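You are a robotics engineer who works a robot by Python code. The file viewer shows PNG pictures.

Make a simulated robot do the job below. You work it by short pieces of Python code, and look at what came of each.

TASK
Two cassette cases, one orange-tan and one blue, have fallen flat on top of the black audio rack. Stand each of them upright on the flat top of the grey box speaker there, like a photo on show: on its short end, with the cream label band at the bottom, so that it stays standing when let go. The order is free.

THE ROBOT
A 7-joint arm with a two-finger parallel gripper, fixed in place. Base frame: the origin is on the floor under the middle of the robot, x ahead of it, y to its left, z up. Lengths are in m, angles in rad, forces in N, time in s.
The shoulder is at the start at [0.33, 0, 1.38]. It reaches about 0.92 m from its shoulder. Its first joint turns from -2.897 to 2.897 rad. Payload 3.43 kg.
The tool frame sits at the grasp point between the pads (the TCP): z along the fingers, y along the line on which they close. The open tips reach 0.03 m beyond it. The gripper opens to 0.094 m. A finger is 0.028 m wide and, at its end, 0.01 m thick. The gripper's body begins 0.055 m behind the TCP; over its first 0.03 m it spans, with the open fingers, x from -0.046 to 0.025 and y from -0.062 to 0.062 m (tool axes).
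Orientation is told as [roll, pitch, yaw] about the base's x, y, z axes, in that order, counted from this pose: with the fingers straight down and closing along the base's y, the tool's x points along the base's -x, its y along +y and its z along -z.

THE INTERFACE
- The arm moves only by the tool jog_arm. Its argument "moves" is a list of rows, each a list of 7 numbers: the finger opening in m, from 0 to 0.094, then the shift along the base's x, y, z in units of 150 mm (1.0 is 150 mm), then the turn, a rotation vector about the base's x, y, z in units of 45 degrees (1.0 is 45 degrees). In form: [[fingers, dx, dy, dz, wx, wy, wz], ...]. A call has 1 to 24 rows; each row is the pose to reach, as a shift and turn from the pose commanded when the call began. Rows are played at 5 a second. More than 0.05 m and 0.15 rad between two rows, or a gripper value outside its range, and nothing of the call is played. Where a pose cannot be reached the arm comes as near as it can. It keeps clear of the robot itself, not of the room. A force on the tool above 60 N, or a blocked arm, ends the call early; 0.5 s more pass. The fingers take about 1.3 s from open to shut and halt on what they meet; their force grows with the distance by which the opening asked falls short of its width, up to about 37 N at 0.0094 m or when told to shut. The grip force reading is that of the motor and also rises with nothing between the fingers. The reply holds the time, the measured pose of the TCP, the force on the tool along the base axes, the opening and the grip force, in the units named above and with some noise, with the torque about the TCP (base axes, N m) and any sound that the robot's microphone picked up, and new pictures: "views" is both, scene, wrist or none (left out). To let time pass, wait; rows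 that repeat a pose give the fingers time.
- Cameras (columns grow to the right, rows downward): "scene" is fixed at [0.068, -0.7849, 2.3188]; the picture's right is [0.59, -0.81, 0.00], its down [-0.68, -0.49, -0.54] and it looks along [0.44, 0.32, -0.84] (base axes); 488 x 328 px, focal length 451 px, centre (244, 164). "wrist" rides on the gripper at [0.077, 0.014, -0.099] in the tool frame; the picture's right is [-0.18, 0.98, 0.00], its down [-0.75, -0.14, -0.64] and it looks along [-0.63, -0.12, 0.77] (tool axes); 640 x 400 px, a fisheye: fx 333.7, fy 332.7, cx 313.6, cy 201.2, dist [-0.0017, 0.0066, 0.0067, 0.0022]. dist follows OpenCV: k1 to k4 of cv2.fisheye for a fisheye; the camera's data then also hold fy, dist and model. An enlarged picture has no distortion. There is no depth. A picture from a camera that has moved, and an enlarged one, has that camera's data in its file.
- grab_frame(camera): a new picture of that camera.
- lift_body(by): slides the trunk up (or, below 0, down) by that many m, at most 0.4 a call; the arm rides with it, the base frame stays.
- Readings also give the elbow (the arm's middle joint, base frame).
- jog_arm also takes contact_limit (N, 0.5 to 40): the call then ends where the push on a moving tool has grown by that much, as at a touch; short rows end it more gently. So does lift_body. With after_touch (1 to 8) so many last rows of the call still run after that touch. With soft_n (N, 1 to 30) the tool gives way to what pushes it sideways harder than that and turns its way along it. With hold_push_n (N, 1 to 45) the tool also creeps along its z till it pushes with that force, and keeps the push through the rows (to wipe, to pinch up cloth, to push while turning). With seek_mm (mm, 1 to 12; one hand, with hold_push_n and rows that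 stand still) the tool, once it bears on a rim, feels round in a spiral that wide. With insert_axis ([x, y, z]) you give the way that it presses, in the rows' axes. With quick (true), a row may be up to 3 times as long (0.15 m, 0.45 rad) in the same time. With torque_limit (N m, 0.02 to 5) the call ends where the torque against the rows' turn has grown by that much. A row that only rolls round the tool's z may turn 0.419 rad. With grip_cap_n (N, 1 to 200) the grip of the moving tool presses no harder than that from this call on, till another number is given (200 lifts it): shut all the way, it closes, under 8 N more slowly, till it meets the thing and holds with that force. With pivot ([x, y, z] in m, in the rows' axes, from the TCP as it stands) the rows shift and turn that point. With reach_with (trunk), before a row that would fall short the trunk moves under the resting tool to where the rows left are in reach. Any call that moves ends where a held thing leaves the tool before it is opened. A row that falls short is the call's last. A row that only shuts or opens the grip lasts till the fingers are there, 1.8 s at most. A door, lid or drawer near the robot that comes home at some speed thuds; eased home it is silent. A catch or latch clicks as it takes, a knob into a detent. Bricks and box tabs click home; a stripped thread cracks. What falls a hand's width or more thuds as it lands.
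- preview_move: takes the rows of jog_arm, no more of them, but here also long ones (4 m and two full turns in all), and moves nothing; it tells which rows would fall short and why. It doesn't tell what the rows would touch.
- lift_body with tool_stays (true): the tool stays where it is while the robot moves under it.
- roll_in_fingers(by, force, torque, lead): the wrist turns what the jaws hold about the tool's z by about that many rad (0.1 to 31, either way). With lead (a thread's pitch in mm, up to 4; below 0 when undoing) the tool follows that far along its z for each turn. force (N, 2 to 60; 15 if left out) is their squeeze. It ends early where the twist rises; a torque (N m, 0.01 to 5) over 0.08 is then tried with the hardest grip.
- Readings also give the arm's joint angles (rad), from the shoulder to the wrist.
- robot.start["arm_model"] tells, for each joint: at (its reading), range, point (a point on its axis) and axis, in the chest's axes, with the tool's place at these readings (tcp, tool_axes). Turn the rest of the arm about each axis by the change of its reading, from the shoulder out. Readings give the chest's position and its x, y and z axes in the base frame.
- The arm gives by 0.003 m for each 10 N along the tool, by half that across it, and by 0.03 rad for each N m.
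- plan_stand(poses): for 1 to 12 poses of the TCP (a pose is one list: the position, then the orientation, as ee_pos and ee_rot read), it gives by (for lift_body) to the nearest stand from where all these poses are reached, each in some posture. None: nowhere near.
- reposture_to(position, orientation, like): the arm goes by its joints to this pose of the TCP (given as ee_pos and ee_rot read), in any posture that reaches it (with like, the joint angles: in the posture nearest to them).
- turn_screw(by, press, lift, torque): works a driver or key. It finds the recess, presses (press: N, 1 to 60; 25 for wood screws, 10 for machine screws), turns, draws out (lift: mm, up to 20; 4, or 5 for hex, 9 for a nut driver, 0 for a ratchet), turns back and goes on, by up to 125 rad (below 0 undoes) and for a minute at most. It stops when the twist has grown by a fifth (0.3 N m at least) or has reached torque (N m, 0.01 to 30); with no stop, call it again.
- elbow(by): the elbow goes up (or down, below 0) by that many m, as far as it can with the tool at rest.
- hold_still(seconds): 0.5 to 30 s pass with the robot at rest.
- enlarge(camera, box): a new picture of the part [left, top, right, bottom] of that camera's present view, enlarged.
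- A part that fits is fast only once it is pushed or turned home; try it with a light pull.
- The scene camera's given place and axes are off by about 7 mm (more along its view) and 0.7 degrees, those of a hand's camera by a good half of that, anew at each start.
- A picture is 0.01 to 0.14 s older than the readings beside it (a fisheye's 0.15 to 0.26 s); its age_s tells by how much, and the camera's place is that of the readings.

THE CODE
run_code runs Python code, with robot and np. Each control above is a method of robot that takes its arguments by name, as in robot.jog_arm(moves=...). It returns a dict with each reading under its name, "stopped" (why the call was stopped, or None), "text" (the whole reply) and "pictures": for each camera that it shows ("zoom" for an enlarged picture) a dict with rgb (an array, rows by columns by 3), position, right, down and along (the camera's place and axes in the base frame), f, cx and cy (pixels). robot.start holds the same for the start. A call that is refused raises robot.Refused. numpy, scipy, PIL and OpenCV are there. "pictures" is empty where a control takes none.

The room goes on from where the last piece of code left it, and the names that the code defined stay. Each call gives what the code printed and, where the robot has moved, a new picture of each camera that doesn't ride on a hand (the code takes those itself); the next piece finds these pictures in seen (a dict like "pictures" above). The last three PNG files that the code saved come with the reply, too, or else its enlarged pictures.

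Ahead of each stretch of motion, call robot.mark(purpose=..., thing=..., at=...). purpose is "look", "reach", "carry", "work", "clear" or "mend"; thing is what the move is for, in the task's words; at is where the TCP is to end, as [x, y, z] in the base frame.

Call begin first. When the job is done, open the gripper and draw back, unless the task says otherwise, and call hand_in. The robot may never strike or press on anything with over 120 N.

Request:
begin()

```text
The code runs in /workdir/runs/start0.
time_s: 0.0
ee_pos: [0.946, 0.0611, 1.1685]
ee_rot: [-0.001, 0.001, -0.001]
contact_force: [-0.1, -0.2, 0.1]
moment: [0.0, -0.02, 0.0]
finger_gap: 0.094
finger_force: 0.1
joint angles: [0.473, 1.34, -1.295, 1.456, 1.304, -1.81, 0.92]
elbow: [0.6716, -0.1301, 1.3041]
trunk travel left (down, up): [-0.575, 0.035]
chest position: [0.3308, -0.0008, 1.3784]
chest axes: [[1.0, 0.0, -0.0002], [0.0, 1.0, 0.0], [0.0002, 0.0, 1.0]]
at 0 s; pictures: scene
```

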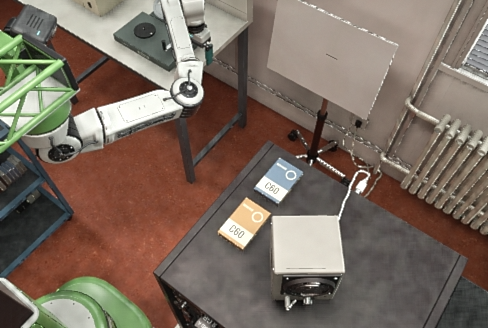

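```python
import numpy as np
from PIL import Image
print(robot.start.keys())
for k,v in robot.start.items():
    if k not in ('pictures',): print(k, v)
p=robot.start['pictures']
for c in p:
    print(c,{k:v for k,v in p[c].items() if k!='rgb'})
z=robot.enlarge(camera='scene', box=[200,140,360,320])
print(z['text'])
zz=z['pictures']['zoom']; print({k:v for k,v in zz.items() if k!='rgb'}, zz['rgb'].shape)
Image.fromarray(zz['rgb']).save('z0.png')
w=robot.grab_frame(camera='wrist')
ww=w['pictures']['wrist']; print({k:v for k,v in ww.items() if k!='rgb'})
Image.fromarray(ww['rgb']).save('w0.png')
```

```text
dict_keys(['stopped', 'text', 'time_s', 'ee_pos', 'ee_rot', 'contact_force', 'moment', 'finger_gap', 'finger_force', 'joint angles', 'elbow', 'trunk travel left (down, up)', 'chest position', 'chest axes', 'pictures', 'arm_model'])
stopped None
text time_s: 0.0
ee_pos: [0.946, 0.0611, 1.1685]
ee_rot: [-0.001, 0.001, -0.001]
contact_force: [-0.1, -0.2, 0.1]
moment: [0.0, -0.02, 0.0]
finger_gap: 0.094
finger_force: 0.1
joint angles: [0.473, 1.34, -1.295, 1.456, 1.304, -1.81, 0.92]
elbow: [0.6716, -0.1301, 1.3041]
trunk travel left (down, up): [-0.575, 0.035]
chest position: [0.3308, -0.0008, 1.3784]
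chest axes: [[1.0, 0.0, -0.0002], [0.0, 1.0, 0.0], [0.0002, 0.0, 1.0]]
time_s 0.0
ee_pos [0.946, 0.0611, 1.1685]
ee_rot [-0.001, 0.001, -0.001]
contact_force [-0.1, -0.2, 0.1]
moment [0.0, -0.02, 0.0]
finger_gap 0.094
finger_force 0.1
joint angles [0.473, 1.34, -1.295, 1.456, 1.304, -1.81, 0.92]
elbow [0.6716, -0.1301, 1.3041]
trunk travel left (down, up) [-0.575, 0.035]
chest position [0.3308, -0.0008, 1.3784]
chest axes [[1.0, 0.0, -0.0002], [0.0, 1.0, 0.0], [0.0002, 0.0, 1.0]]
arm_model {'at': [0.47211, 1.34094, -1.29451, 1.45578, 1.30341, -1.8106, 0.91926], 'range': [[-2.86234, 2.86234], [-1.15192, 2.16421], [-2.56563, 2.56563], [0.03491, 2.56563], [-2.86234, 2.86234], [-2.00713, 2.00713], [-3.00197, 3.00197]], 'point': [[-0.0004, 0.0, 0.1003], [-0.0003, 0.0, 0.0003], [0.0962, -0.0493, -0.025], [0.3399, -0.1332, -0.0742], [0.4321, -0.072, -0.0587], [0.6153, 0.0616, -0.0055], [0.6153, 0.0616, -0.0755]], 'axis': [[0.0002, 0.0, -1.0], [-0.4548, -0.8906, -0.0001], [0.8672, -0.4429, -0.2276], [0.0709, -0.3426, 0.9368], [0.5891, 0.7722, 0.2379], [0.7951, -0.6065, 0.0], [0.0002, 0.0003, -1.0]], 'slides': [False, False, False, False, False, False, False], 'tcp': [0.6153, 0.0616, -0.2105], 'tool_axes': [[-1.0, 0.0002, -0.0002], [0.0002, 1.0, 0.0003], [0.0002, 0.0003, -1.0]]}
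scene {'position': array([ 0.068 , -0.7849,  2.3188]), 'right': array([ 0.5876, -0.8091,  0.    ]), 'down': array([-0.6785, -0.4928, -0.5448]), 'along': array([ 0.4408,  0.3202, -0.8386]), 'f': 450.6, 'cx': 244.0, 'cy': 164.0, 'age_s': 0.065}
wrist {'position': array([0.8686, 0.0758, 1.2684]), 'right': array([ 1.825e-01,  9.832e-01, -4.000e-04]), 'down': array([ 0.7538, -0.1397,  0.642 ]), 'along': array([ 0.6312, -0.1175, -0.7667]), 'f': 333.7, 'cx': 313.6, 'cy': 201.2, 'fy': 332.7, 'dist': array([-0.0017,  0.0066,  0.0067,  0.0022]), 'model': 'fisheye', 'age_s': 0.19}
1.82 times; it has an f, cx and cy of its own
{'position': array([ 0.068 , -0.7849,  2.3188]), 'right': array([ 0.5876, -0.8091,  0.    ]), 'down': array([-0.6785, -0.4928, -0.5448]), 'along': array([ 0.4408,  0.3202, -0.8386]), 'f': 821.1, 'cx': 178.4, 'cy': 43.7, 'age_s': 0.065} (328, 488, 3)
{'position': array([0.8686, 0.0758, 1.2684]), 'right': array([ 1.825e-01,  9.832e-01, -4.000e-04]), 'down': array([ 0.7538, -0.1397,  0.642 ]), 'along': array([ 0.6312, -0.1175, -0.7667]), 'f': 333.7, 'cx': 313.6, 'cy': 201.2, 'fy': 332.7, 'dist': array([-0.0017,  0.0066,  0.0067,  0.0022]), 'model': 'fisheye', 'age_s': 0.19}
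at 0 s; pictures: z0.png, w0.png
```

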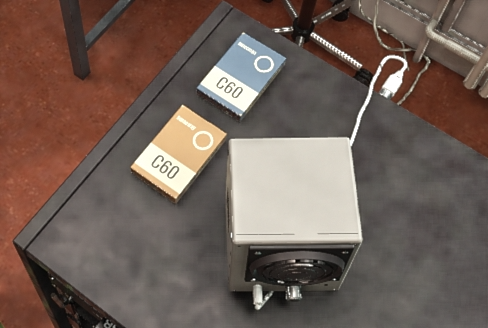

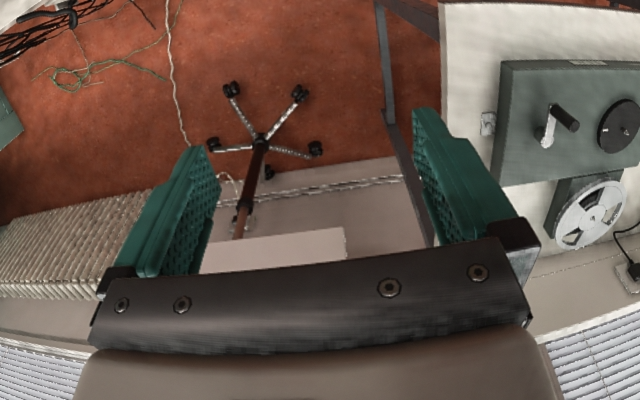

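```python
import cv2, pickle
def zoom(cam, box, name=None, up=2):
    z=robot.enlarge(camera=cam, box=box)['pictures']['zoom']
    if name:
        im=Image.fromarray(z['rgb']); im=im.resize((im.width*up, im.height*up), Image.LANCZOS); im.save(name)
    return z
zb=zoom('scene',[238,154,319,208],'zb.png')
zo=zoom('scene',[204,197,285,251],'zo.png')
zs=zoom('scene',[235,205,385,320],'zs.png')
for z in (zb,zo,zs): print(z['f'],z['cx'],z['cy'],z['rgb'].shape)
```

```text
2714.6 36.1 61.6 (328, 488, 3)
2714.6 241.0 -197.5 (328, 488, 3)
1285.2 55.8 -116.9 (328, 488, 3)
at 0 s; pictures: zb.png, zo.png, zs.png
```

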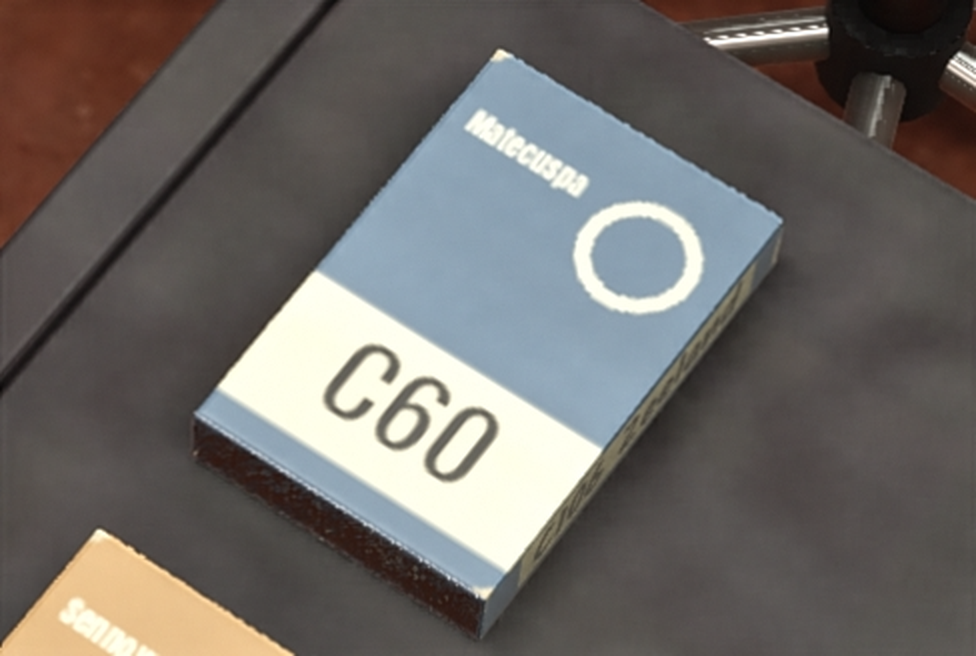

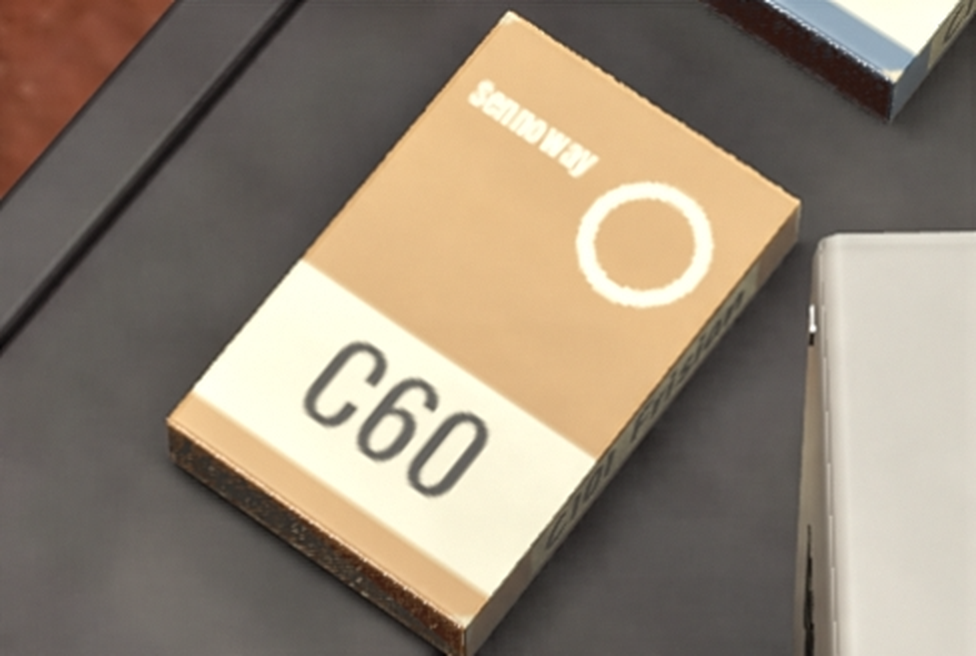

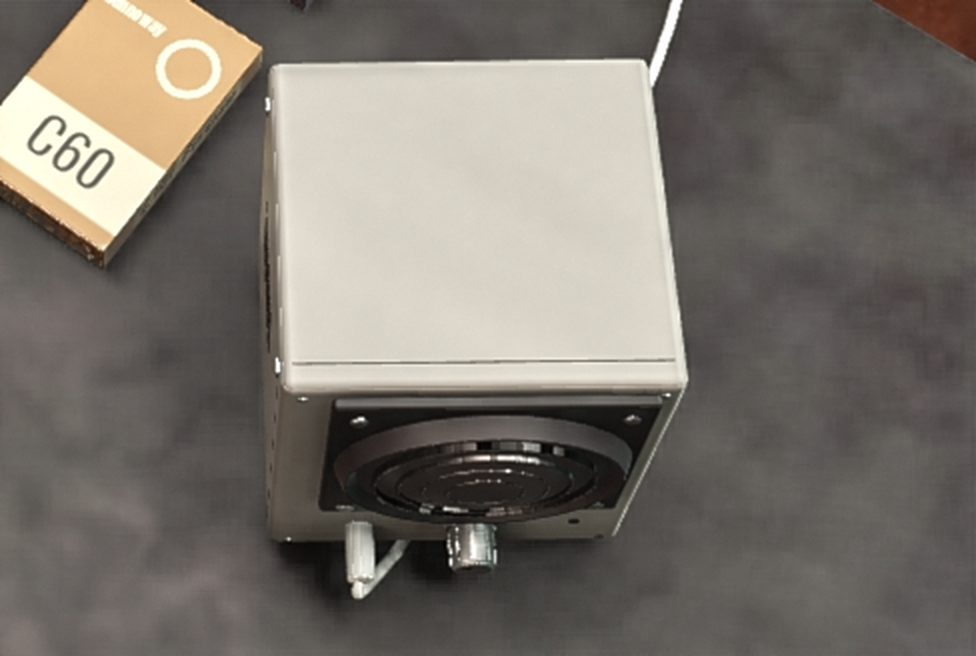

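```python
def ray(c,u,v):
    if c.get('model')=='fisheye':
        K=np.array([[c['f'],0,c['cx']],[0,c['fy'],c['cy']],[0,0,1]])
        x,y=cv2.fisheye.undistortPoints(np.array([[[u,v]]],float),K,np.array(c['dist'],float))[0,0]
    else:
        x=(u-c['cx'])/c['f']; y=(v-c['cy'])/c['f']
    d=np.array(c['along'])+x*np.array(c['right'])+y*np.array(c['down'])
    return np.array(c['position']), d/np.linalg.norm(d)
def onz(c,u,v,z):
    o,d=ray(c,u,v); return o+d*(z-o[2])/d[2]
def proj(c,P):
    P=np.atleast_2d(P)-np.array(c['position'])
    X=np.stack([P@c['right'],P@c['down'],P@c['along']],1)
    if c.get('model')=='fisheye':
        r=np.hypot(X[:,0],X[:,1]); th=np.arctan2(r,X[:,2]); k=c['dist']
        td=th*(1+k[0]*th**2+k[1]*th**4+k[2]*th**6+k[3]*th**8)
        return np.stack([c['cx']+c['f']*td*X[:,0]/r, c['cy']+c['fy']*td*X[:,1]/r],1)
    return np.stack([c['cx']+c['f']*X[:,0]/X[:,2], c['cy']+c['f']*X[:,1]/X[:,2]],1)
np.set_printoptions(precision=4,suppress=True)
# corners: TL, TR, BR, BL
cb=np.array([[499,48],[783,219],[485,600],[193,415]])/2
co=np.array([[509,10],[802,201],[465,630],[167,420]])/2
for h in (0.8,0.9,1.0,1.1):
    print('h',h)
    for z,c in ((zb,cb),(zo,co)):
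        P=np.array([onz(z,*q,h) for q in c])
        print(P.mean(0), [round(np.linalg.norm(P[i]-P[(i+1)%4]),4) for i in range(4)], np.degrees(np.arctan2(*(P[0]+P[1]-P[2]-P[3])[[1,0]])))
```

```text
h 0.8
[ 0.8862 -0.3596  0.8   ] [np.float64(0.1133), np.float64(0.1759), np.float64(0.1134), np.float64(0.1767)] -0.33180629757417807
[ 0.6584 -0.3583  0.8   ] [np.float64(0.1134), np.float64(0.1763), np.float64(0.1132), np.float64(0.176)] -0.39622663359517024
h 0.9
[ 0.8324 -0.3876  0.9   ] [np.float64(0.1059), np.float64(0.1643), np.float64(0.106), np.float64(0.1651)] -0.33180629757417057
[ 0.6195 -0.3864  0.9   ] [np.float64(0.106), np.float64(0.1647), np.float64(0.1058), np.float64(0.1644)] -0.39622663359517835
h 1.0
[ 0.7785 -0.4156  1.    ] [np.float64(0.0984), np.float64(0.1527), np.float64(0.0985), np.float64(0.1534)] -0.33180629757418295
[ 0.5806 -0.4145  1.    ] [np.float64(0.0985), np.float64(0.1531), np.float64(0.0983), np.float64(0.1528)] -0.39622663359517774
h 1.1
[ 0.7246 -0.4436  1.1   ] [np.float64(0.0909), np.float64(0.1412), np.float64(0.091), np.float64(0.1418)] -0.3318062975741749
[ 0.5418 -0.4426  1.1   ] [np.float64(0.091), np.float64(0.1415), np.float64(0.0909), np.float64(0.1412)] -0.3962266335951995
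at 0 s; pictures: none, as the robot has not moved
```

```python
sc=robot.start['pictures']['scene']
for h in (1.0,1.1,1.2,1.3,1.38):
    A=onz(sc,270,142,h);B=onz(sc,155,272,h);C=onz(sc,467,258,h)
    print(h,A,B,C,np.linalg.norm(A-B),np.linalg.norm(A-C))
    print('   ',proj(ww,[[A[0],A[1],zz_] for zz_ in (0,0.3,0.6,0.9)]).round().tolist())
im=Image.fromarray(ww['rgb'][:200,:320]).resize((1280,800),Image.LANCZOS); im.save('w0c.png')
z1=zoom('scene',[140,230,280,328],'z1.png')
z2=zoom('scene',[0,0,250,200],'z2.png')
```

```text
1.0 [ 0.8928 -0.3016  1.    ] [ 0.2886 -0.2925  1.    ] [ 0.8852 -1.0384  1.    ] 0.6042577903026136 0.736815415879623
    [[214.0, -1.0], [186.0, 10.0], [139.0, 31.0], [49.0, 82.0]]
1.1 [ 0.8302 -0.3382  1.1   ] [ 0.2719 -0.3298  1.1   ] [ 0.8232 -1.0192  1.1   ] 0.558439031559619 0.6809452751547501
    [[200.0, -13.0], [169.0, -6.0], [116.0, 11.0], [16.0, 52.0]]
1.2 [ 0.7677 -0.3749  1.2   ] [ 0.2551 -0.3671  1.2   ] [ 0.7613 -0.9999  1.2   ] 0.5126202728166245 0.6250751344298774
    [[187.0, -26.0], [152.0, -21.0], [94.0, -9.0], [-15.0, 24.0]]
1.3 [ 0.7052 -0.4115  1.3   ] [ 0.2384 -0.4045  1.3   ] [ 0.6993 -0.9807  1.3   ] 0.4668015140736297 0.5692049937050045
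    [[174.0, -37.0], [136.0, -35.0], [73.0, -27.0], [-43.0, -3.0]]
1.38 [ 0.6551 -0.4409  1.38  ] [ 0.225  -0.4343  1.38  ] [ 0.6497 -0.9653  1.38  ] 0.43014650707923385 0.5245088811251062
    [[163.0, -47.0], [123.0, -46.0], [56.0, -42.0], [-65.0, -23.0]]
at 0 s; pictures: w0c.png, z1.png, z2.png
```

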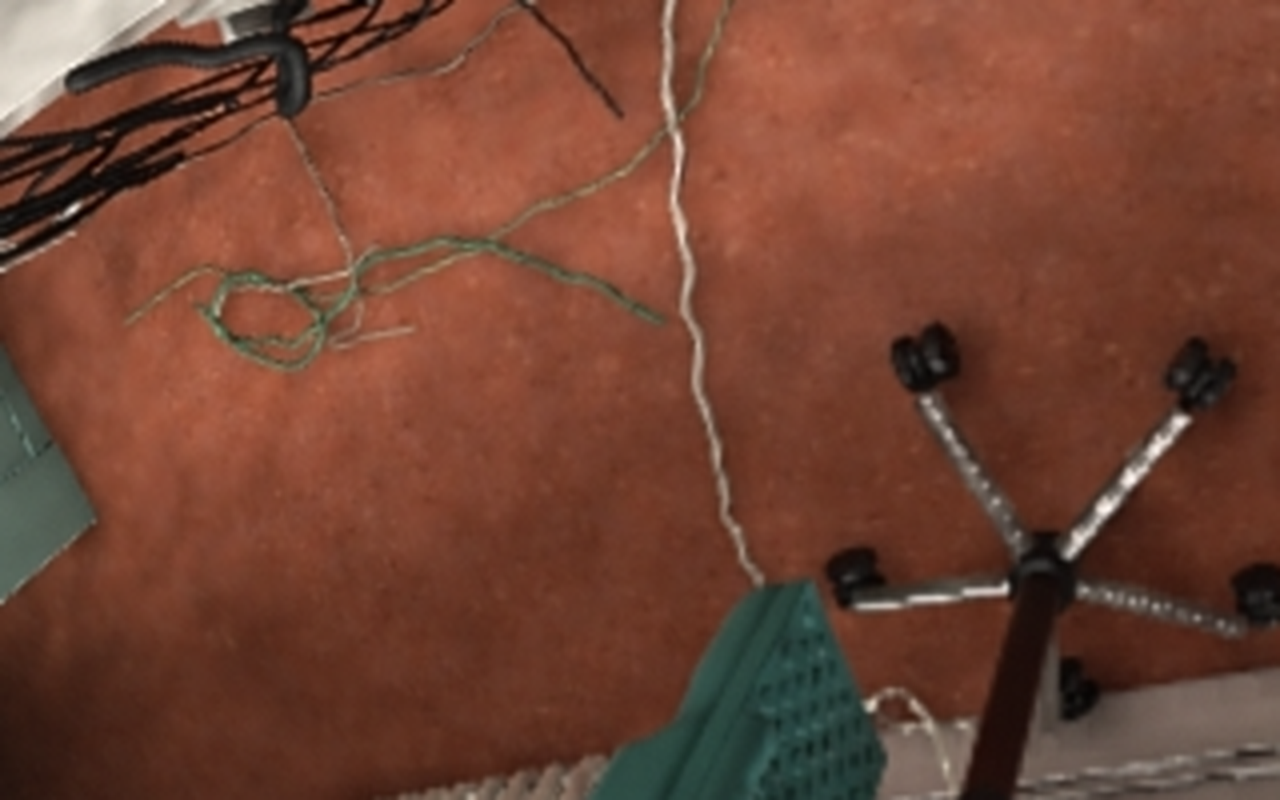

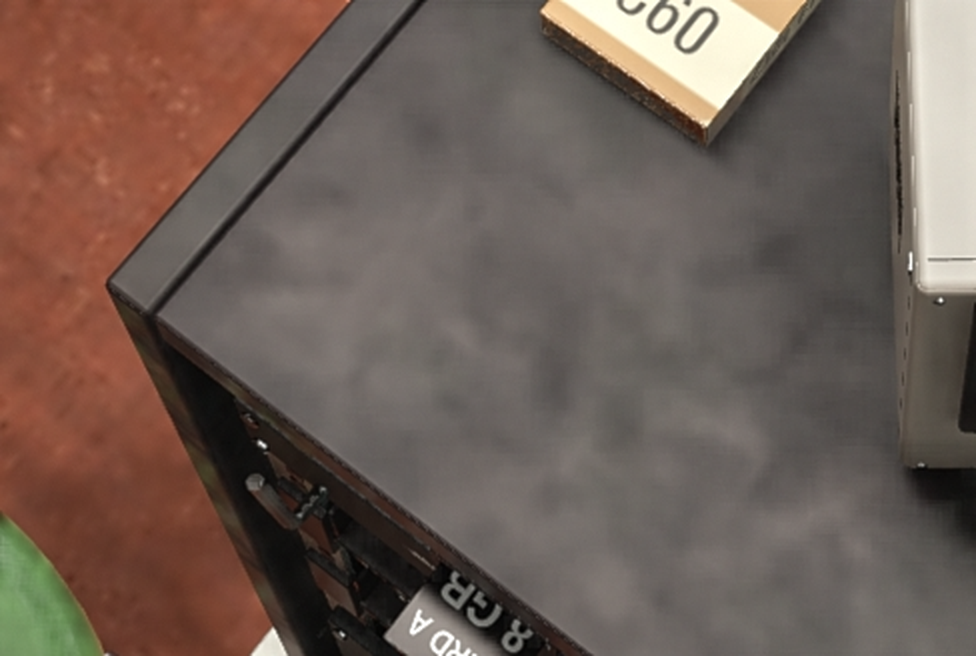

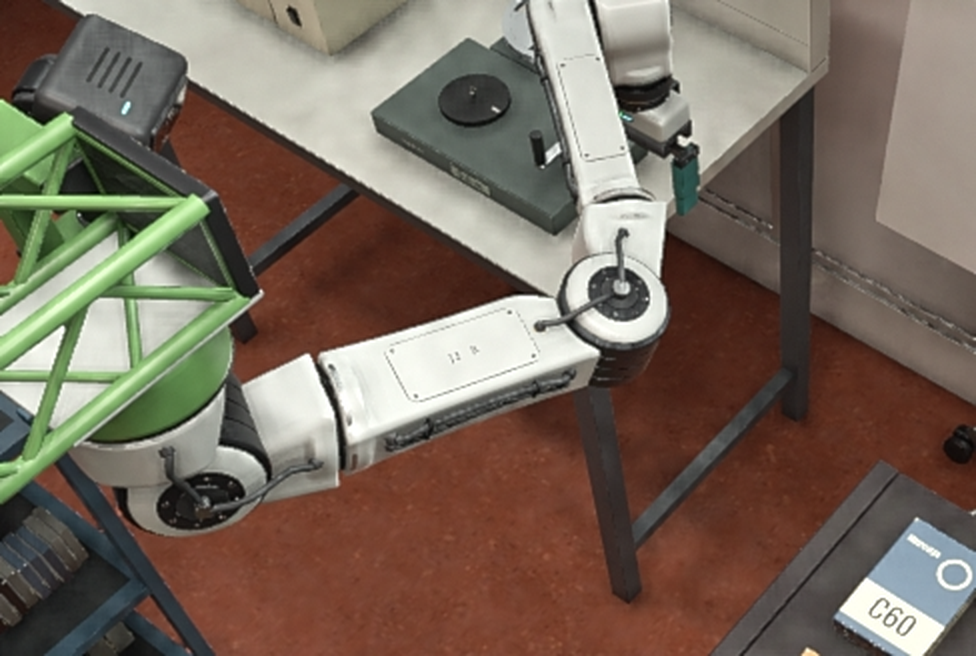

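```python
from scipy.optimize import least_squares
from scipy.spatial.transform import Rotation as Rot
h=1.38
for z,c in ((zb,cb),(zo,co)):
    P=np.array([onz(z,*q,h) for q in c]); print(P, P.mean(0))
# thickness
for z,top,bot in ((zb,(485,600),(480,640)),(zb,(193,415),(193,455)),(zo,(167,420),(169,460)),(zb,(783,219),(777,258))):
    T=onz(z,top[0]/2,top[1]/2,h)
    r=least_squares(lambda t: proj(z,T-[0,0,t[0]])[0]-np.array(bot)/2,[0.017]); print('thick',r.x,r.fun)
h0=1.363
Bl=onz(zs,272/2,543/2,h0); Br=onz(zs,615/2,538/2,h0); print(Bl,Br,np.linalg.norm(Bl-Br))
for B,t in ((Bl,(283,390)),(Br,(687,385))):
    r=least_squares(lambda s: proj(zs,B+[0,0,s[0]])[0]-np.array(t)/2,[0.15]); print(r.x,r.fun)
for H in (1.50,1.53,1.56):
    S=np.array([onz(zs,u/2,v/2,H) for u,v in ((271,65),(647,59),(687,385),(283,390))]); print(H,S,S.mean(0),[round(np.linalg.norm(S[i]-S[(i+1)%4]),4) for i in range(4)])
```

```text
[[ 0.6287 -0.4873  1.38  ]
 [ 0.6278 -0.5574  1.38  ]
 [ 0.519  -0.5568  1.38  ]
 [ 0.5195 -0.4867  1.38  ]] [ 0.5738 -0.522   1.38  ]
[[ 0.4877 -0.4866  1.38  ]
 [ 0.487  -0.5567  1.38  ]
 [ 0.378  -0.5559  1.38  ]
 [ 0.379  -0.4859  1.38  ]] [ 0.4329 -0.5212  1.38  ]
thick [0.0168] [-0.3871 -0.0523]
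thick [0.0161] [-0.911  -0.0339]
thick [0.0181] [ 1.1945 -0.1388]
thick [0.015] [-1.2042 -0.2493]
[ 0.3275 -0.6698  1.363 ] [ 0.4039 -0.7718  1.363 ] 0.12733701780899156
[0.1635] [7.8919 1.416 ]
[0.1602] [5.1379 2.8787]
1.5 [[ 0.4296 -0.5918  1.5   ]
 [ 0.5097 -0.698   1.5   ]
 [ 0.4133 -0.7676  1.5   ]
 [ 0.3339 -0.6612  1.5   ]] [ 0.4217 -0.6797  1.5   ] [np.float64(0.1331), np.float64(0.1189), np.float64(0.1328), np.float64(0.1182)]
1.53 [[ 0.4164 -0.5988  1.53  ]
 [ 0.4936 -0.7012  1.53  ]
 [ 0.4007 -0.7683  1.53  ]
 [ 0.3242 -0.6657  1.53  ]] [ 0.4087 -0.6835  1.53  ] [np.float64(0.1282), np.float64(0.1145), np.float64(0.1279), np.float64(0.1139)]
1.56 [[ 0.4031 -0.6059  1.56  ]
 [ 0.4774 -0.7044  1.56  ]
 [ 0.388  -0.7689  1.56  ]
 [ 0.3145 -0.6703  1.56  ]] [ 0.3958 -0.6874  1.56  ] [np.float64(0.1233), np.float64(0.1102), np.float64(0.123), np.float64(0.1096)]
at 0 s; pictures: none, as the robot has not moved
```

```python
am=robot.start['arm_model']
AT=np.array(am['at']);RNG=np.array(am['range']);PT=np.array(am['point']);AX=np.array(am['axis']);AX/=np.linalg.norm(AX,axis=1)[:,None]
TCP0=np.array(am['tcp']); TA=np.array(am['tool_axes']).T
def fk(q,chest=np.array([0.3308,-0.0008,1.3784])):
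    R=np.eye(3);t=np.zeros(3);pts=[]
    for i in range(7):
        pts.append(R@PT[i]+t+chest)
        Ri=Rot.from_rotvec(AX[i]*(q[i]-AT[i])).as_matrix()
        t=t+R@(PT[i]-Ri@PT[i]); R=R@Ri
    return R@TCP0+t+chest, R@TA, np.array(pts)
R0=np.diag([-1.,1,-1])
def Rtool(pitch,yaw,flip=False):
    # pitch>0: fingers lean toward +x (before yaw)
    R=Rot.from_euler('z',yaw,degrees=True).as_matrix()@Rot.from_euler('y',-pitch,degrees=True).as_matrix()@R0
    if flip: R=R@np.diag([-1.,-1,1])
    return R
def rpy(R): return Rot.from_matrix(R@R0.T).as_euler('xyz')
def Rfrom(r): return Rot.from_euler('xyz',r).as_matrix()@R0
def ik(p,R,q0,chest=np.array([0.3308,-0.0008,1.40]),w=0.003,marg=0.03):
    def f(q):
        pp,RR,_=fk(q,chest)
        return np.r_[(pp-p)*5,Rot.from_matrix(RR@R.T).as_rotvec(),w*(q-q0)]
    r=least_squares(f,np.clip(q0,RNG[:,0]+marg+1e-4,RNG[:,1]-marg-1e-4),bounds=(RNG[:,0]+marg,RNG[:,1]-marg))
    return r.x,np.linalg.norm(r.fun[:6])
q0=np.array(robot.start['joint angles'])
print(fk(q0))
for flip in (False,True):
  for a in (0,-15,-25,-35):
    print('flip',flip,'a',a)
    for nm,p,R in (('blue',[0.60,-0.522,1.396],Rtool(a,0,flip)),('far',[0.425,-0.70,1.61],Rtool(a+90,-54,flip)),('orange',[0.46,-0.521,1.396],Rtool(a,0,flip)),('near',[0.39,-0.655,1.61],Rtool(a+90,-54,flip))):
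        qs=np.array([1.4,1.9,-1.3,1.2,1.3,-1.5,0.9 if not flip else -2.0])
        q,e=ik(np.array(p),R,qs)
        print('  ',nm,q.round(2),round(e,4),fk(q,np.array([0.3308,0,1.40]))[2][3].round(3))
```

```text
(array([0.9459, 0.0606, 1.1672]), array([[-1.    ,  0.0014, -0.0009],
       [ 0.0014,  1.    ,  0.0011],
       [ 0.0009,  0.0011, -1.    ]]), array([[ 0.3304, -0.0008,  1.4787],
       [ 0.3305, -0.0008,  1.3787],
       [ 0.4269, -0.0502,  1.3533],
       [ 0.6705, -0.1343,  1.3038],
       [ 0.7628, -0.0731,  1.3193],
       [ 0.9461,  0.0604,  1.3722],
       [ 0.946 ,  0.0604,  1.3022]]))
flip False a 0
   blue [ 1.7   1.75 -1.22  1.45  1.72 -1.94 -0.19] 0.0 [ 0.319 -0.365  1.478]
   far [ 2.15  1.46 -0.92  1.65  0.92 -0.74  0.44] 0.0 [ 0.151 -0.327  1.383]
   orange [ 2.03  1.7  -1.14  1.69  1.77 -1.98 -0.27] 0.0 [ 0.198 -0.343  1.464]
   near [ 2.24  1.39 -0.84  1.82  0.94 -0.85  0.44] 0.0 [ 0.122 -0.307  1.359]
flip False a -15
   blue [ 1.59  1.92 -1.5   1.31  1.82 -1.98 -0.25] 0.0 [ 0.362 -0.349  1.528]
   far [ 2.14  1.61 -0.91  1.54  1.16 -0.99  0.35] 0.0 [ 0.157 -0.328  1.438]
   orange [ 1.97  1.9  -1.39  1.63  1.84 -1.98 -0.3 ] 0.0 [ 0.23  -0.337  1.526]
   near [ 2.23  1.54 -0.82  1.73  1.17 -1.09  0.38] 0.0 [ 0.123 -0.31   1.414]
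flip False a -25
   blue [ 1.47  2.03 -1.77  1.21  1.93 -1.98 -0.33] 0.0 [ 0.401 -0.33   1.558]
   far [ 2.1   1.7  -0.9   1.43  1.29 -1.16  0.29] 0.0 [ 0.173 -0.33   1.472]
   orange [ 1.89  2.02 -1.57  1.59  1.88 -1.98 -0.33] 0.0 [ 0.261 -0.33   1.56 ]
   near [ 2.2   1.64 -0.82  1.62  1.29 -1.25  0.33] 0.0 [ 0.134 -0.313  1.45 ]
flip False a -35
   blue [ 1.3   2.11 -2.09  1.11  2.04 -1.98 -0.43] 0.0001 [ 0.448 -0.308  1.575]
   far [ 2.03  1.8  -0.92  1.26  1.39 -1.32  0.21] 0.0 [ 0.198 -0.332  1.507]
   orange [ 1.79  2.12 -1.78  1.56  1.92 -1.98 -0.36] 0.0 [ 0.298 -0.321  1.587]
   near [ 2.16  1.73 -0.83  1.48  1.39 -1.4   0.29] 0.0 [ 0.153 -0.316  1.486]
flip True a 0
   blue [ 1.73  1.66 -1.13  1.65  1.65 -1.98 -2.97] 0.279 [ 0.306 -0.369  1.451]
   far [ 2.2   1.51 -0.99  1.65  0.93 -0.68 -2.64] 0.0 [ 0.139 -0.32   1.399]
   orange [ 2.05  1.66 -1.1   1.88  1.74 -1.98 -2.97] 0.36 [ 0.19  -0.342  1.449]
   near [ 2.29  1.44 -0.91  1.82  0.95 -0.79 -2.65] 0.0 [ 0.109 -0.299  1.374]
flip True a -15
   blue [ 1.68  1.83 -1.36  1.58  1.75 -1.98 -2.97] 0.3188 [ 0.328 -0.358  1.504]
   far [ 2.16  1.63 -0.94  1.55  1.19 -0.96 -2.77] 0.0 [ 0.151 -0.324  1.445]
   orange [ 2.01  1.83 -1.3   1.84  1.79 -1.98 -2.97] 0.3776 [ 0.212 -0.337  1.506]
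   near [ 2.26  1.56 -0.86  1.73  1.19 -1.06 -2.75] 0.0 [ 0.117 -0.305  1.422]
flip True a -25
   blue [ 1.63  1.93 -1.52  1.54  1.81 -1.98 -2.97] 0.3594 [ 0.348 -0.348  1.533]
   far [ 2.11  1.72 -0.92  1.43  1.31 -1.14 -2.85] 0.0 [ 0.17  -0.328  1.476]
   orange [ 1.96  1.94 -1.45  1.83  1.82 -1.98 -2.97] 0.3967 [ 0.234 -0.333  1.539]
   near [ 2.22  1.65 -0.84  1.62  1.31 -1.23 -2.8 ] 0.0 [ 0.131 -0.31   1.455]
flip True a -35
   blue [ 1.56  2.02 -1.68  1.52  1.87 -1.98 -2.97] 0.4091 [ 0.372 -0.336  1.557]
   far [ 2.04  1.81 -0.93  1.26  1.4  -1.31 -2.93] 0.0 [ 0.197 -0.331  1.509]
   orange [ 1.89  2.04 -1.61  1.81  1.85 -1.98 -2.97] 0.4208 [ 0.261 -0.326  1.567]
   near [ 2.17  1.74 -0.84  1.49  1.4  -1.39 -2.85] 0.0 [ 0.151 -0.315  1.488]
at 0 s; pictures: none, as the robot has not moved
```

```python
state={'p':np.array(robot.start['ee_pos']),'R':Rtool(0,0)}
def rows_from(poses,p0=None,Rs=None):
    p0=state['p'] if p0 is None else p0; Rs=state['R'] if Rs is None else Rs
    return [[float(g),*((np.array(p)-p0)/0.15).tolist(),*(Rot.from_matrix(R@Rs.T).as_rotvec()/(np.pi/4)).tolist()] for g,p,R in poses]
def steps(poses):
    pp=[state['p']]+[np.array(p) for _,p,_ in poses]; RR=[state['R']]+[R for _,_,R in poses]
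    return max(np.linalg.norm(a-b) for a,b in zip(pp,pp[1:])), max(Rot.from_matrix(a@b.T).magnitude() for a,b in zip(RR,RR[1:]))
def ease(n,r=0.2):
    t=np.linspace(0,1,2001); v=np.minimum(1,np.minimum(t/r,(1-t)/r)); v=0.5-0.5*np.cos(np.pi*v)+0.1; s=np.cumsum(v); s=(s-s[0])/(s[-1]-s[0])
    return np.interp(np.arange(1,n+1)/n,t,s)
def bez(P,t):
    P=[np.array(p,float) for p in P]
    while len(P)>1: P=[(1-t)*a+t*b for a,b in zip(P,P[1:])]
    return P[0]
def bez_arc(P,s):
    tt=np.linspace(0,1,400); X=np.array([bez(P,t) for t in tt]); L=np.r_[0,np.cumsum(np.linalg.norm(np.diff(X,axis=0),axis=1))]
    return bez(P,np.interp(s*L[-1],L,tt))
def sim(poses,q,chest=np.array([0.3308,-0.0008,1.41])):
    for g,p,R in poses:
        q,e=ik(np.array(p),R,q,chest); print(np.array(p).round(3),q.round(2),round(e,3),fk(q,chest)[2][3].round(3))
    return q
P=[state['p'],[0.88,-0.12,1.42],[0.74,-0.38,1.51],[0.61,-0.515,1.49]]
path1=[(0.094,bez_arc(P,s),Rtool(-8*s**3,0)) for s in ease(22)]
print(steps(path1))
r=robot.preview_move(moves=rows_from(path1)); print(r)
sim(path1,q0)
print(robot.plan_stand(poses=[[0.61,-0.515,1.49,*rpy(Rtool(-8,0))],[0.60,-0.522,1.398,*rpy(Rtool(-20,0))],[0.46,-0.522,1.398,*rpy(Rtool(-20,0))],[0.41,-0.68,1.61,*rpy(Rtool(70,-54))]]))
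```

```text
(np.float64(0.043000119204831815), 0.01751421061745835)
{'stopped': None, 'text': "would fall short: row 19, 20, 21, 22 (row 19: the arm would meet the robot's body; short by 0.026 m and 0.017 rad; another posture of the arm reaches the last pose; with reach_with the robot looks for a place from which the rows are in reach)", 'would fall short': "row 19, 20, 21, 22 (row 19: the arm would meet the robot's body; short by 0.026 m and 0.017 rad; another posture of the arm reaches the last pose; with reach_with the robot looks for a place from which the rows are in reach)", 'pictures': {}}
[0.945 0.058 1.173] [ 0.48  1.3  -1.32  1.46  1.27 -1.78  0.91] 0.0 [ 0.666 -0.136  1.321]
[0.942 0.05  1.184] [ 0.51  1.31 -1.31  1.48  1.29 -1.8   0.91] 0.0 [ 0.664 -0.144  1.326]
[0.935 0.033 1.205] [ 0.55  1.34 -1.29  1.52  1.31 -1.83  0.91] 0.0 [ 0.66  -0.158  1.334]
[0.926 0.009 1.234] [ 0.6   1.36 -1.25  1.58  1.36 -1.88  0.91] 0.0 [ 0.652 -0.178  1.346]
[ 0.914 -0.019  1.265] [ 0.66  1.4  -1.21  1.62  1.4  -1.93  0.9 ] 0.0 [ 0.642 -0.199  1.359]
[ 0.901 -0.048  1.294] [ 0.72  1.43 -1.17  1.66  1.46 -1.98  0.89] 0.0 [ 0.631 -0.219  1.373]
[ 0.888 -0.078  1.321] [ 0.8   1.5  -1.17  1.68  1.54 -1.98  0.87] 0.0 [ 0.614 -0.243  1.398]
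[ 0.873 -0.11   1.346] [ 0.88  1.56 -1.17  1.7   1.62 -1.98  0.83] 0.0 [ 0.595 -0.264  1.421]
[ 0.857 -0.142  1.37 ] [ 0.95  1.62 -1.16  1.7   1.69 -1.98  0.79] 0.0 [ 0.573 -0.282  1.443]
[ 0.84  -0.175  1.392] [ 1.03  1.68 -1.15  1.69  1.75 -1.98  0.73] 0.0 [ 0.55  -0.298  1.464]
[ 0.822 -0.208  1.412] [ 1.1   1.73 -1.15  1.68  1.8  -1.98  0.66] 0.0 [ 0.525 -0.31   1.484]
[ 0.803 -0.242  1.43 ] [ 1.18  1.78 -1.16  1.65  1.85 -1.98  0.57] 0.0 [ 0.5   -0.32   1.503]
[ 0.783 -0.277  1.446] [ 1.25  1.83 -1.17  1.62  1.89 -1.98  0.48] 0.0 [ 0.475 -0.326  1.52 ]
[ 0.762 -0.312  1.46 ] [ 1.32  1.88 -1.18  1.57  1.92 -1.98  0.38] 0.0 [ 0.452 -0.33   1.536]
[ 0.74  -0.347  1.472] [ 1.38  1.92 -1.21  1.52  1.94 -1.98  0.28] 0.0 [ 0.431 -0.332  1.55 ]
[ 0.716 -0.381  1.481] [ 1.43  1.96 -1.25  1.46  1.96 -1.98  0.16] 0.0 [ 0.413 -0.331  1.563]
[ 0.692 -0.416  1.488] [ 1.48  2.   -1.29  1.39  1.97 -1.98  0.04] 0.0 [ 0.397 -0.329  1.573]
[ 0.666 -0.45   1.492] [ 1.51  2.03 -1.35  1.32  1.97 -1.98 -0.08] 0.0 [ 0.386 -0.328  1.581]
[ 0.642 -0.48   1.493] [ 1.54  2.04 -1.4   1.25  1.96 -1.98 -0.19] 0.0 [ 0.378 -0.327  1.585]
[ 0.623 -0.501  1.492] [ 1.55  2.05 -1.44  1.2   1.95 -1.98 -0.27] 0.0 [ 0.374 -0.327  1.587]
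[ 0.614 -0.511  1.491] [ 1.56  2.05 -1.45  1.18  1.95 -1.98 -0.31] 0.0 [ 0.372 -0.327  1.587]
[ 0.61  -0.515  1.49 ] [ 1.56  2.06 -1.46  1.17  1.94 -1.98 -0.32] 0.0 [ 0.371 -0.327  1.587]
{'stopped': None, 'text': 'by: 0.0', 'by': 0.0, 'pictures': {}}
at 0 s; pictures: scene
```

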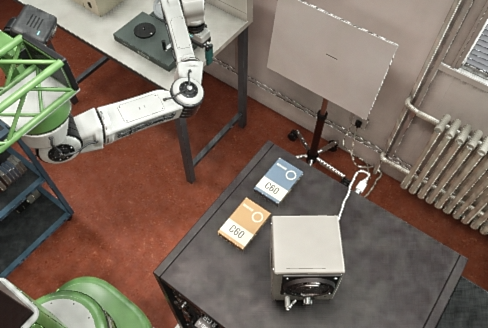

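```python
def pv(poses):
    r=robot.preview_move(moves=rows_from(poses)); return r['text']
for a in (0,-5,-10,-15,-20):
    for zpre in (1.46,):
        P=[state['p'],[0.88,-0.12,1.40],[0.74,-0.38,1.48],[0.60,-0.515,zpre]]
        pa=[(0.094,bez_arc(P,s),Rtool(0,0)) for s in np.linspace(0,1,9)[1:]]
        pa+= [(0.094,[0.60,-0.522,1.43],Rtool(a*.8,0)),(0.094,[0.60,-0.522,1.398],Rtool(a,0)),(0.094,[0.60,-0.522,1.43],Rtool(a,0))] #9,10,11
        pa+= [(0.094,[0.58,-0.50,1.50],Rtool(a+20,-20)),(0.094,[0.5,-0.52,1.60],Rtool(a+55,-40)),(0.094,[0.42,-0.62,1.65],Rtool(a+85,-54)),(0.094,[0.415,-0.69,1.63],Rtool(a+90,-54)),(0.094,[0.415,-0.69,1.605],Rtool(a+90,-54))] #12..16
        pa+= [(0.094,[0.37,-0.60,1.63],Rtool(a+90,-54)),(0.094,[0.42,-0.50,1.55],Rtool(a+45,-30)),(0.094,[0.46,-0.52,1.46],Rtool(0,0)),(0.094,[0.46,-0.52,1.398],Rtool(a,0)),(0.094,[0.46,-0.52,1.43],Rtool(a,0))] #17..21
        print(a,zpre,pv(pa))
```

```text
0 1.46 every row is in reach
-5 1.46 every row is in reach
-10 1.46 every row is in reach
-15 1.46 every row is in reach
-20 1.46 every row is in reach
at 0 s; pictures: scene
```

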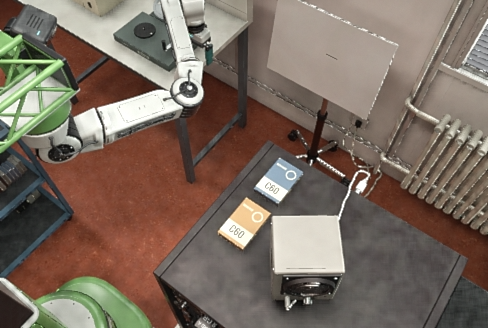

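```python
def go(poses,**kw):
    s=steps(poses); assert s[0]<=0.05 and s[1]<=0.15,s
    r=robot.jog_arm(moves=rows_from(poses),**kw)
    if r['stopped'] is None and 'short' not in r['text']:
        state['p']=np.array(poses[-1][1],float); state['R']=poses[-1][2]
    else:
        print('!! state from readings'); state['p']=np.array(r['ee_pos']); state['R']=Rfrom(r['ee_rot'])
    print(r['text']); return r
def save(c,name,up=2):
    im=Image.fromarray(c['rgb']); im.resize((im.width*up,im.height*up),Image.LANCZOS).save(name)
P=[state['p'],[0.88,-0.12,1.41],[0.72,-0.38,1.495],[0.595,-0.518,1.475]]
path1=[(0.094,bez_arc(P,s),Rtool(0,0)) for s in ease(22)]
t=pv(path1); print(t)
if t.startswith('every'):
    robot.mark(purpose='reach',thing='blue cassette case',at=[0.595,-0.518,1.475])
    r=go(path1,views='none')
    w1=robot.grab_frame(camera='wrist')['pictures']['wrist']; save(w1,'w1.png')
```

```text
every row is in reach
time_s: 4.8
ee_pos: [0.5956, -0.518, 1.4754]
ee_rot: [0.001, 0.001, -0.001]
contact_force: [0.1, -0.1, -0.9]
moment: [0.01, -0.01, 0.0]
finger_gap: 0.094
finger_force: 0.0
joint angles: [1.644, 1.958, -1.216, 1.234, 1.852, -2.012, -0.276]
elbow: [0.3396, -0.3419, 1.5321]
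joints allow a turn about the tool's z of: [1.92, -2.618]
trunk travel left (down, up): [-0.575, 0.035]
chest position: [0.3307, -0.001, 1.3781]
chest axes: [[1.0, 0.0, -0.0002], [0.0, 1.0, 0.0002], [0.0002, -0.0002, 1.0]]
at 5 s; pictures: scene, w1.png
```

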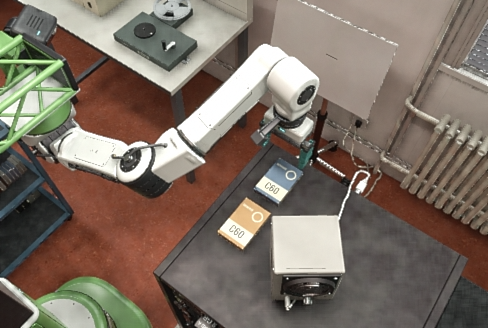

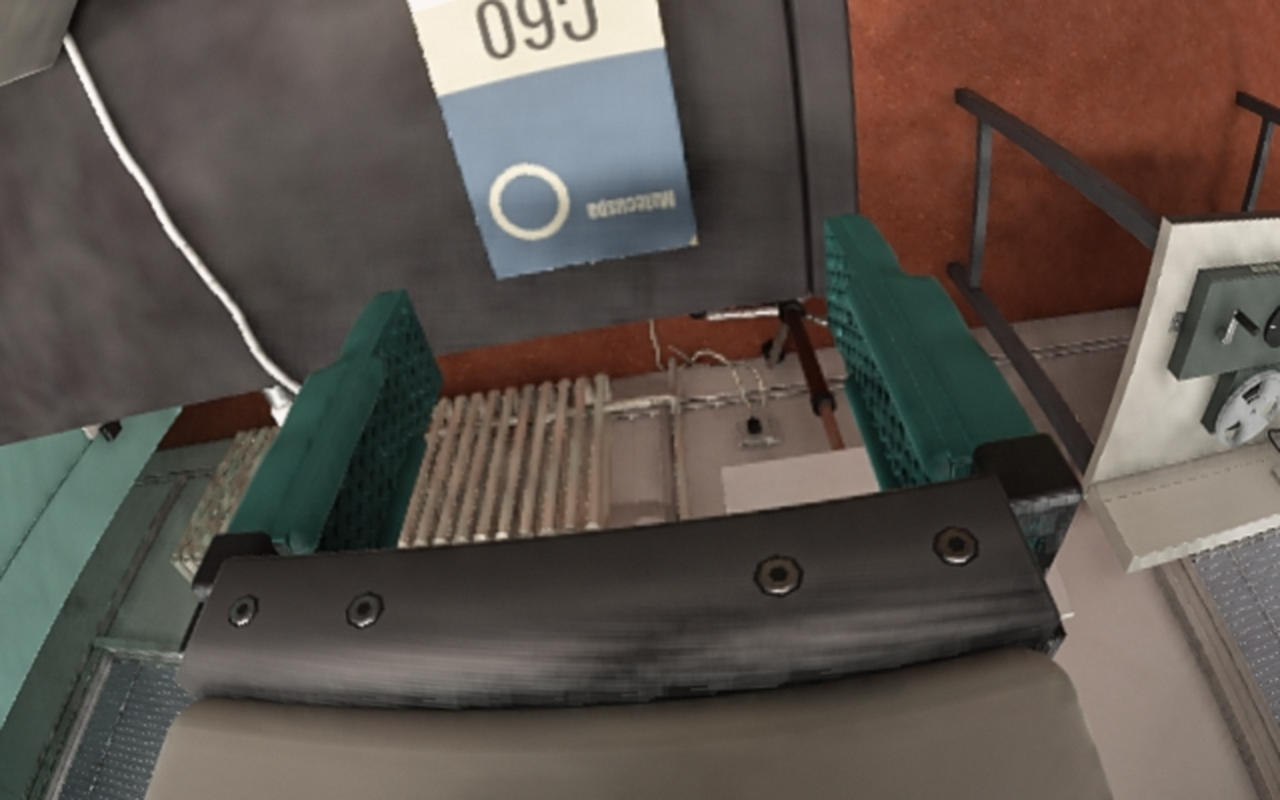

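```python
def tri(*obs):
    A=np.zeros((3,3));b=np.zeros(3);rs=[]
    for c,u,v in obs:
        o,d=ray(c,u,v);M=np.eye(3)-np.outer(d,d);A+=M;b+=M@o;rs.append((o,M))
    X=np.linalg.solve(A,b); return X,[round(float(np.linalg.norm(M@(X-o))),4) for o,M in rs]
pairs=[((697,244),(499,48)),((498,279),(783,219)),((665,48),(316,269)),((440,96),(603,447))]
for a,b in pairs:
    print(tri((w1,a[0]/2,a[1]/2),(zb,b[0]/2,b[1]/2)))
for h in (1.37,1.38,1.39):
    X=np.array([onz(w1,a[0]/2,a[1]/2,h) for a,b in pairs]); Y=np.array([onz(zb,b[0]/2,b[1]/2,h) for a,b in pairs])
    print(h,X.ravel(),'\n wrist',np.linalg.norm(X[0]-X[1]),np.linalg.norm(X[2]-X[3]),np.linalg.norm(X[0]-X[2]),'scene',np.linalg.norm(Y[0]-Y[1]),np.linalg.norm(Y[2]-Y[3]),np.linalg.norm(Y[0]-Y[2]))
zw=zoom('wrist',[180,0,380,160],'zw.png')
zh=zoom('scene',[240,95,360,190],'zh.png')
print({k:v for k,v in zw.items() if k!='rgb'})
print('speaker back corner bottom?',onz(w1,55/2,64/2,1.363))
```

```text
(array([ 0.6009, -0.4993,  1.4194]), [0.0038, 0.0038])
(array([ 0.6135, -0.5611,  1.3958]), [0.0042, 0.0042])
(array([ 0.5456, -0.4976,  1.4119]), [0.0005, 0.0005])
(array([ 0.5499, -0.5602,  1.3981]), [0.002, 0.002])
1.37 [ 0.6217 -0.497   1.37    0.6219 -0.5681  1.37    0.5531 -0.4969  1.37
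  0.5529 -0.568   1.37  ] 
 wrist 0.07109413747945748 0.0710126546497059 0.06863247390139145 scene 0.07079574372882882 0.07035817778244707 0.06746699801185067
1.38 [ 0.6167 -0.4973  1.38    0.6169 -0.5649  1.38    0.5514 -0.4972  1.38
  0.5512 -0.5648  1.38  ] 
 wrist 0.06764464027036206 0.06756711099858008 0.0653024169435366 scene 0.0700495828547898 0.06961662869114812 0.06675592088272066
1.39 [ 0.6116 -0.4975  1.39    0.6118 -0.5617  1.39    0.5497 -0.4975  1.39
  0.5495 -0.5616  1.39  ] 
 wrist 0.0641951430612667 0.0641215673474541 0.061972359985681534 scene 0.0693034219807507 0.06887507959984912 0.06604484375359085
{'position': array([ 0.5177, -0.5022,  1.5761]), 'right': array([0.1849, 0.9828, 0.0021]), 'down': array([ 0.7541, -0.1433,  0.6409]), 'along': array([ 0.6301, -0.117 , -0.7677]), 'f': 890.3, 'cx': 434.2, 'cy': 703.5, 'age_s': 0.197}
speaker back corner bottom? [ 0.4859 -0.7181  1.363 ]
at 5 s; pictures: zw.png, zh.png
```

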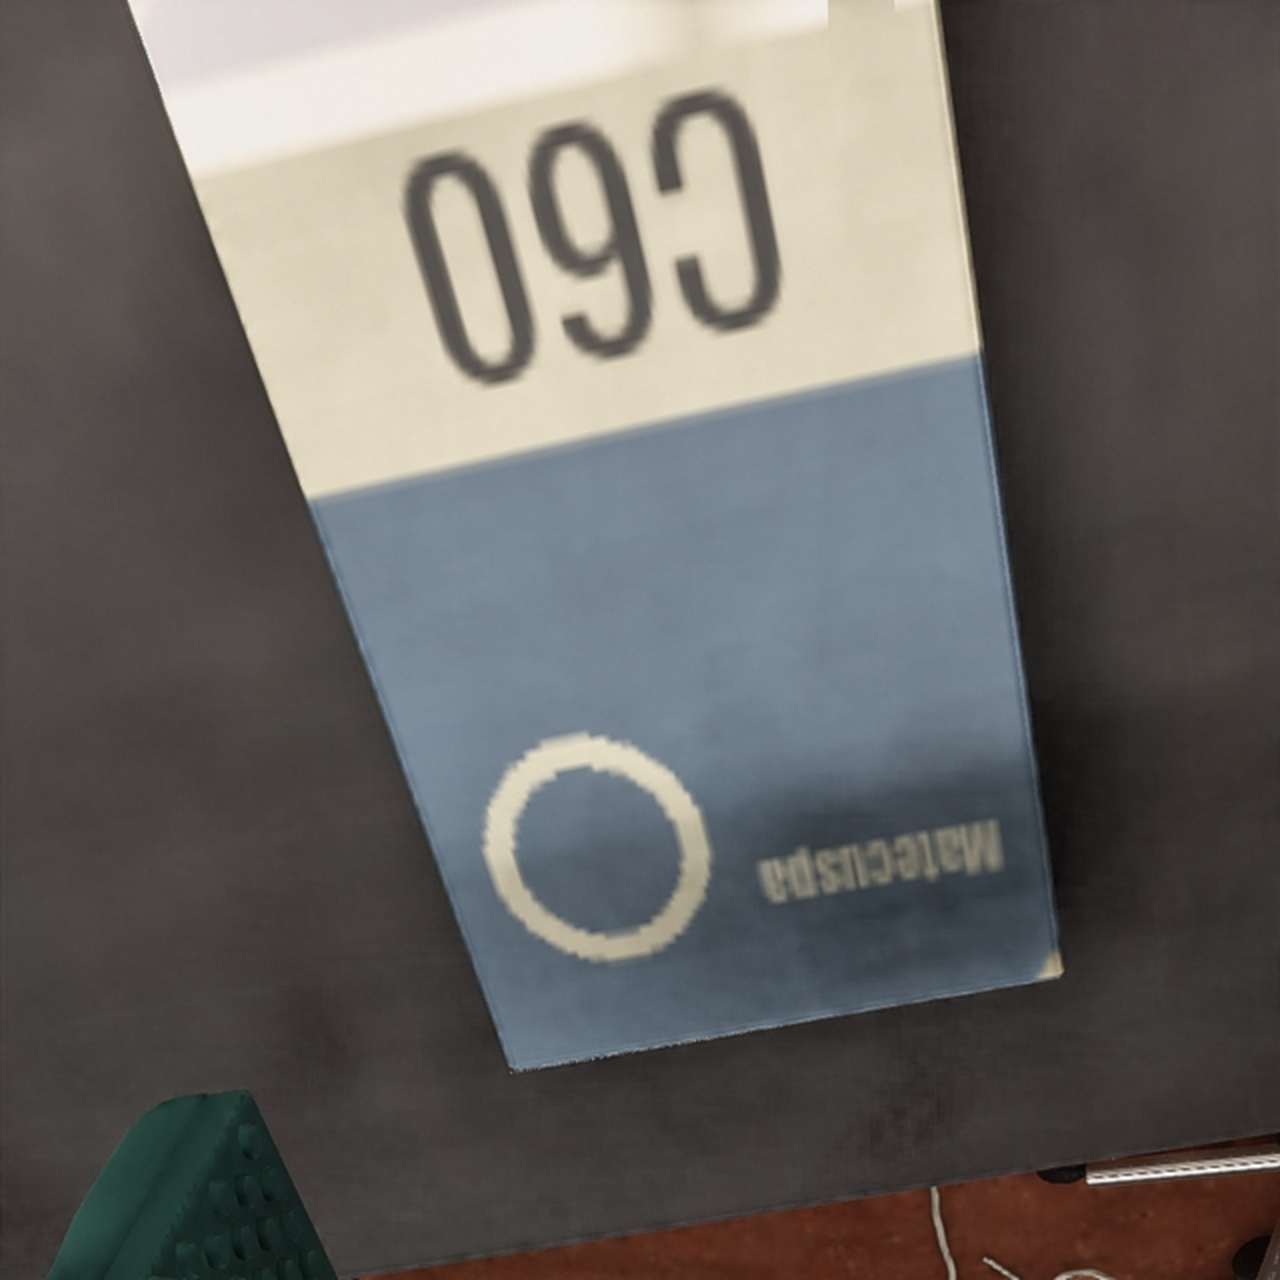

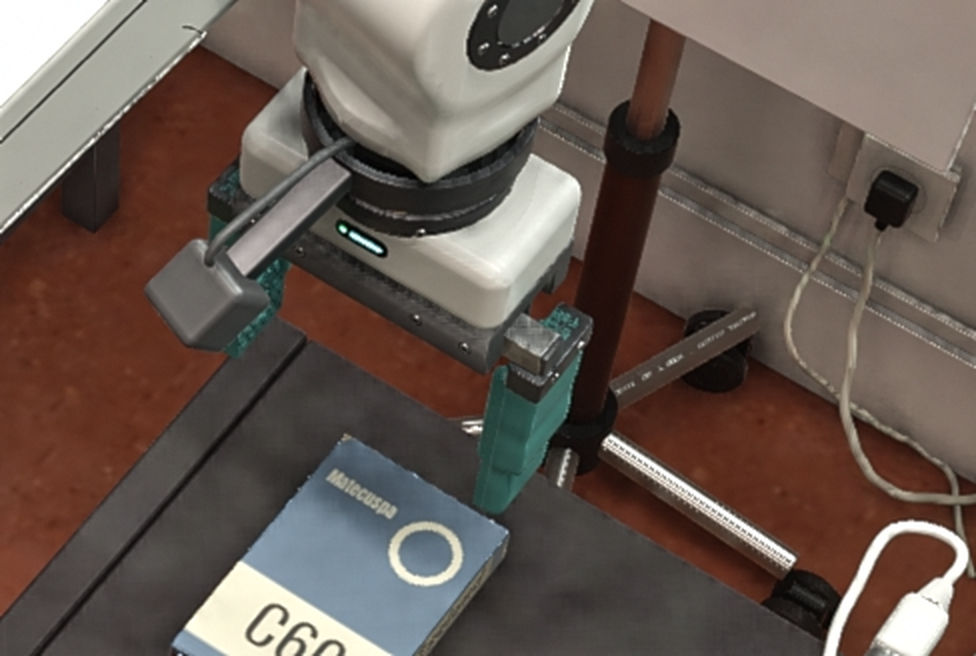

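```python
tp=np.array(r['ee_pos']); Rt=Rfrom(r['ee_rot'])
def T(v,tp=tp,Rt=Rt): return tp+Rt@np.array(v)
for v in ([0.006,-0.047,0.03],[0.006,0.047,0.03],[0.006,-0.057,0.03],[0.006,0.057,0.03],[0,-0.052,0.03],[0,0.052,0.03]):
    print(v,'wrist',proj(w1,T(v))[0]*2,'scene',proj(zh,T(v))[0]*2)
print('cam',proj(zh,w1['position'])*2)
# rays of symmetric features in the tool frame
def tool_on(c,u,v,axis,val):
    o,d=ray(c,u,v); o=Rt.T@(o-tp); d=Rt.T@d; return o+d*(val-o[axis])/d[axis]
for u,v in ((243,610),(365,609),(778,576),(955,546)):
    print(tool_on(w1,u/2,v/2,0,0.025))
for u,v in ((403,290),(826,218),(378,294),(858,213)):
    print(tool_on(w1,u/2,v/2,2,0.03))
zf1=zoom('wrist',[150,120,250,220],'zf1.png',1)
zf2=zoom('wrist',[380,80,480,180],'zf2.png',1)
zf3=zoom('scene',[255,120,335,174],'zf3.png')
for a in ((1063,973),(511,1073),(981,351),(308,500)): print(onz(zw,a[0]/2,a[1]/2,1.371))
```

```text
[0.006, -0.047, 0.03] wrist [422.734  315.9818] scene [488.5154 517.4106]
[0.006, 0.047, 0.03] wrist [823.1705 250.5728] scene [255.0806 380.3056]
[0.006, -0.057, 0.03] wrist [386.2079 323.4839] scene [514.1511 532.4674]
[0.006, 0.057, 0.03] wrist [865.3729 245.4552] scene [231.0219 366.175 ]
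[0, -0.052, 0.03] wrist [412.942  339.7075] scene [510.9143 512.5697]
[0, 0.052, 0.03] wrist [844.691  270.9065] scene [252.9758 361.6337]
cam [[222.6069 340.5098]]
[ 0.025  -0.0405 -0.0645]
[ 0.025  -0.0227 -0.0645]
[ 0.025   0.0204 -0.0649]
[ 0.025   0.0382 -0.065 ]
[ 0.0139 -0.0492  0.03  ]
[0.014  0.0479 0.03  ]
[ 0.0143 -0.0558  0.03  ]
[0.0144 0.0553 0.03  ]
[ 0.6213 -0.4966  1.371 ]
[ 0.622  -0.5686  1.371 ]
[ 0.5525 -0.4968  1.371 ]
[ 0.5529 -0.5684  1.371 ]
at 5 s; pictures: zf1.png, zf2.png, zf3.png
```

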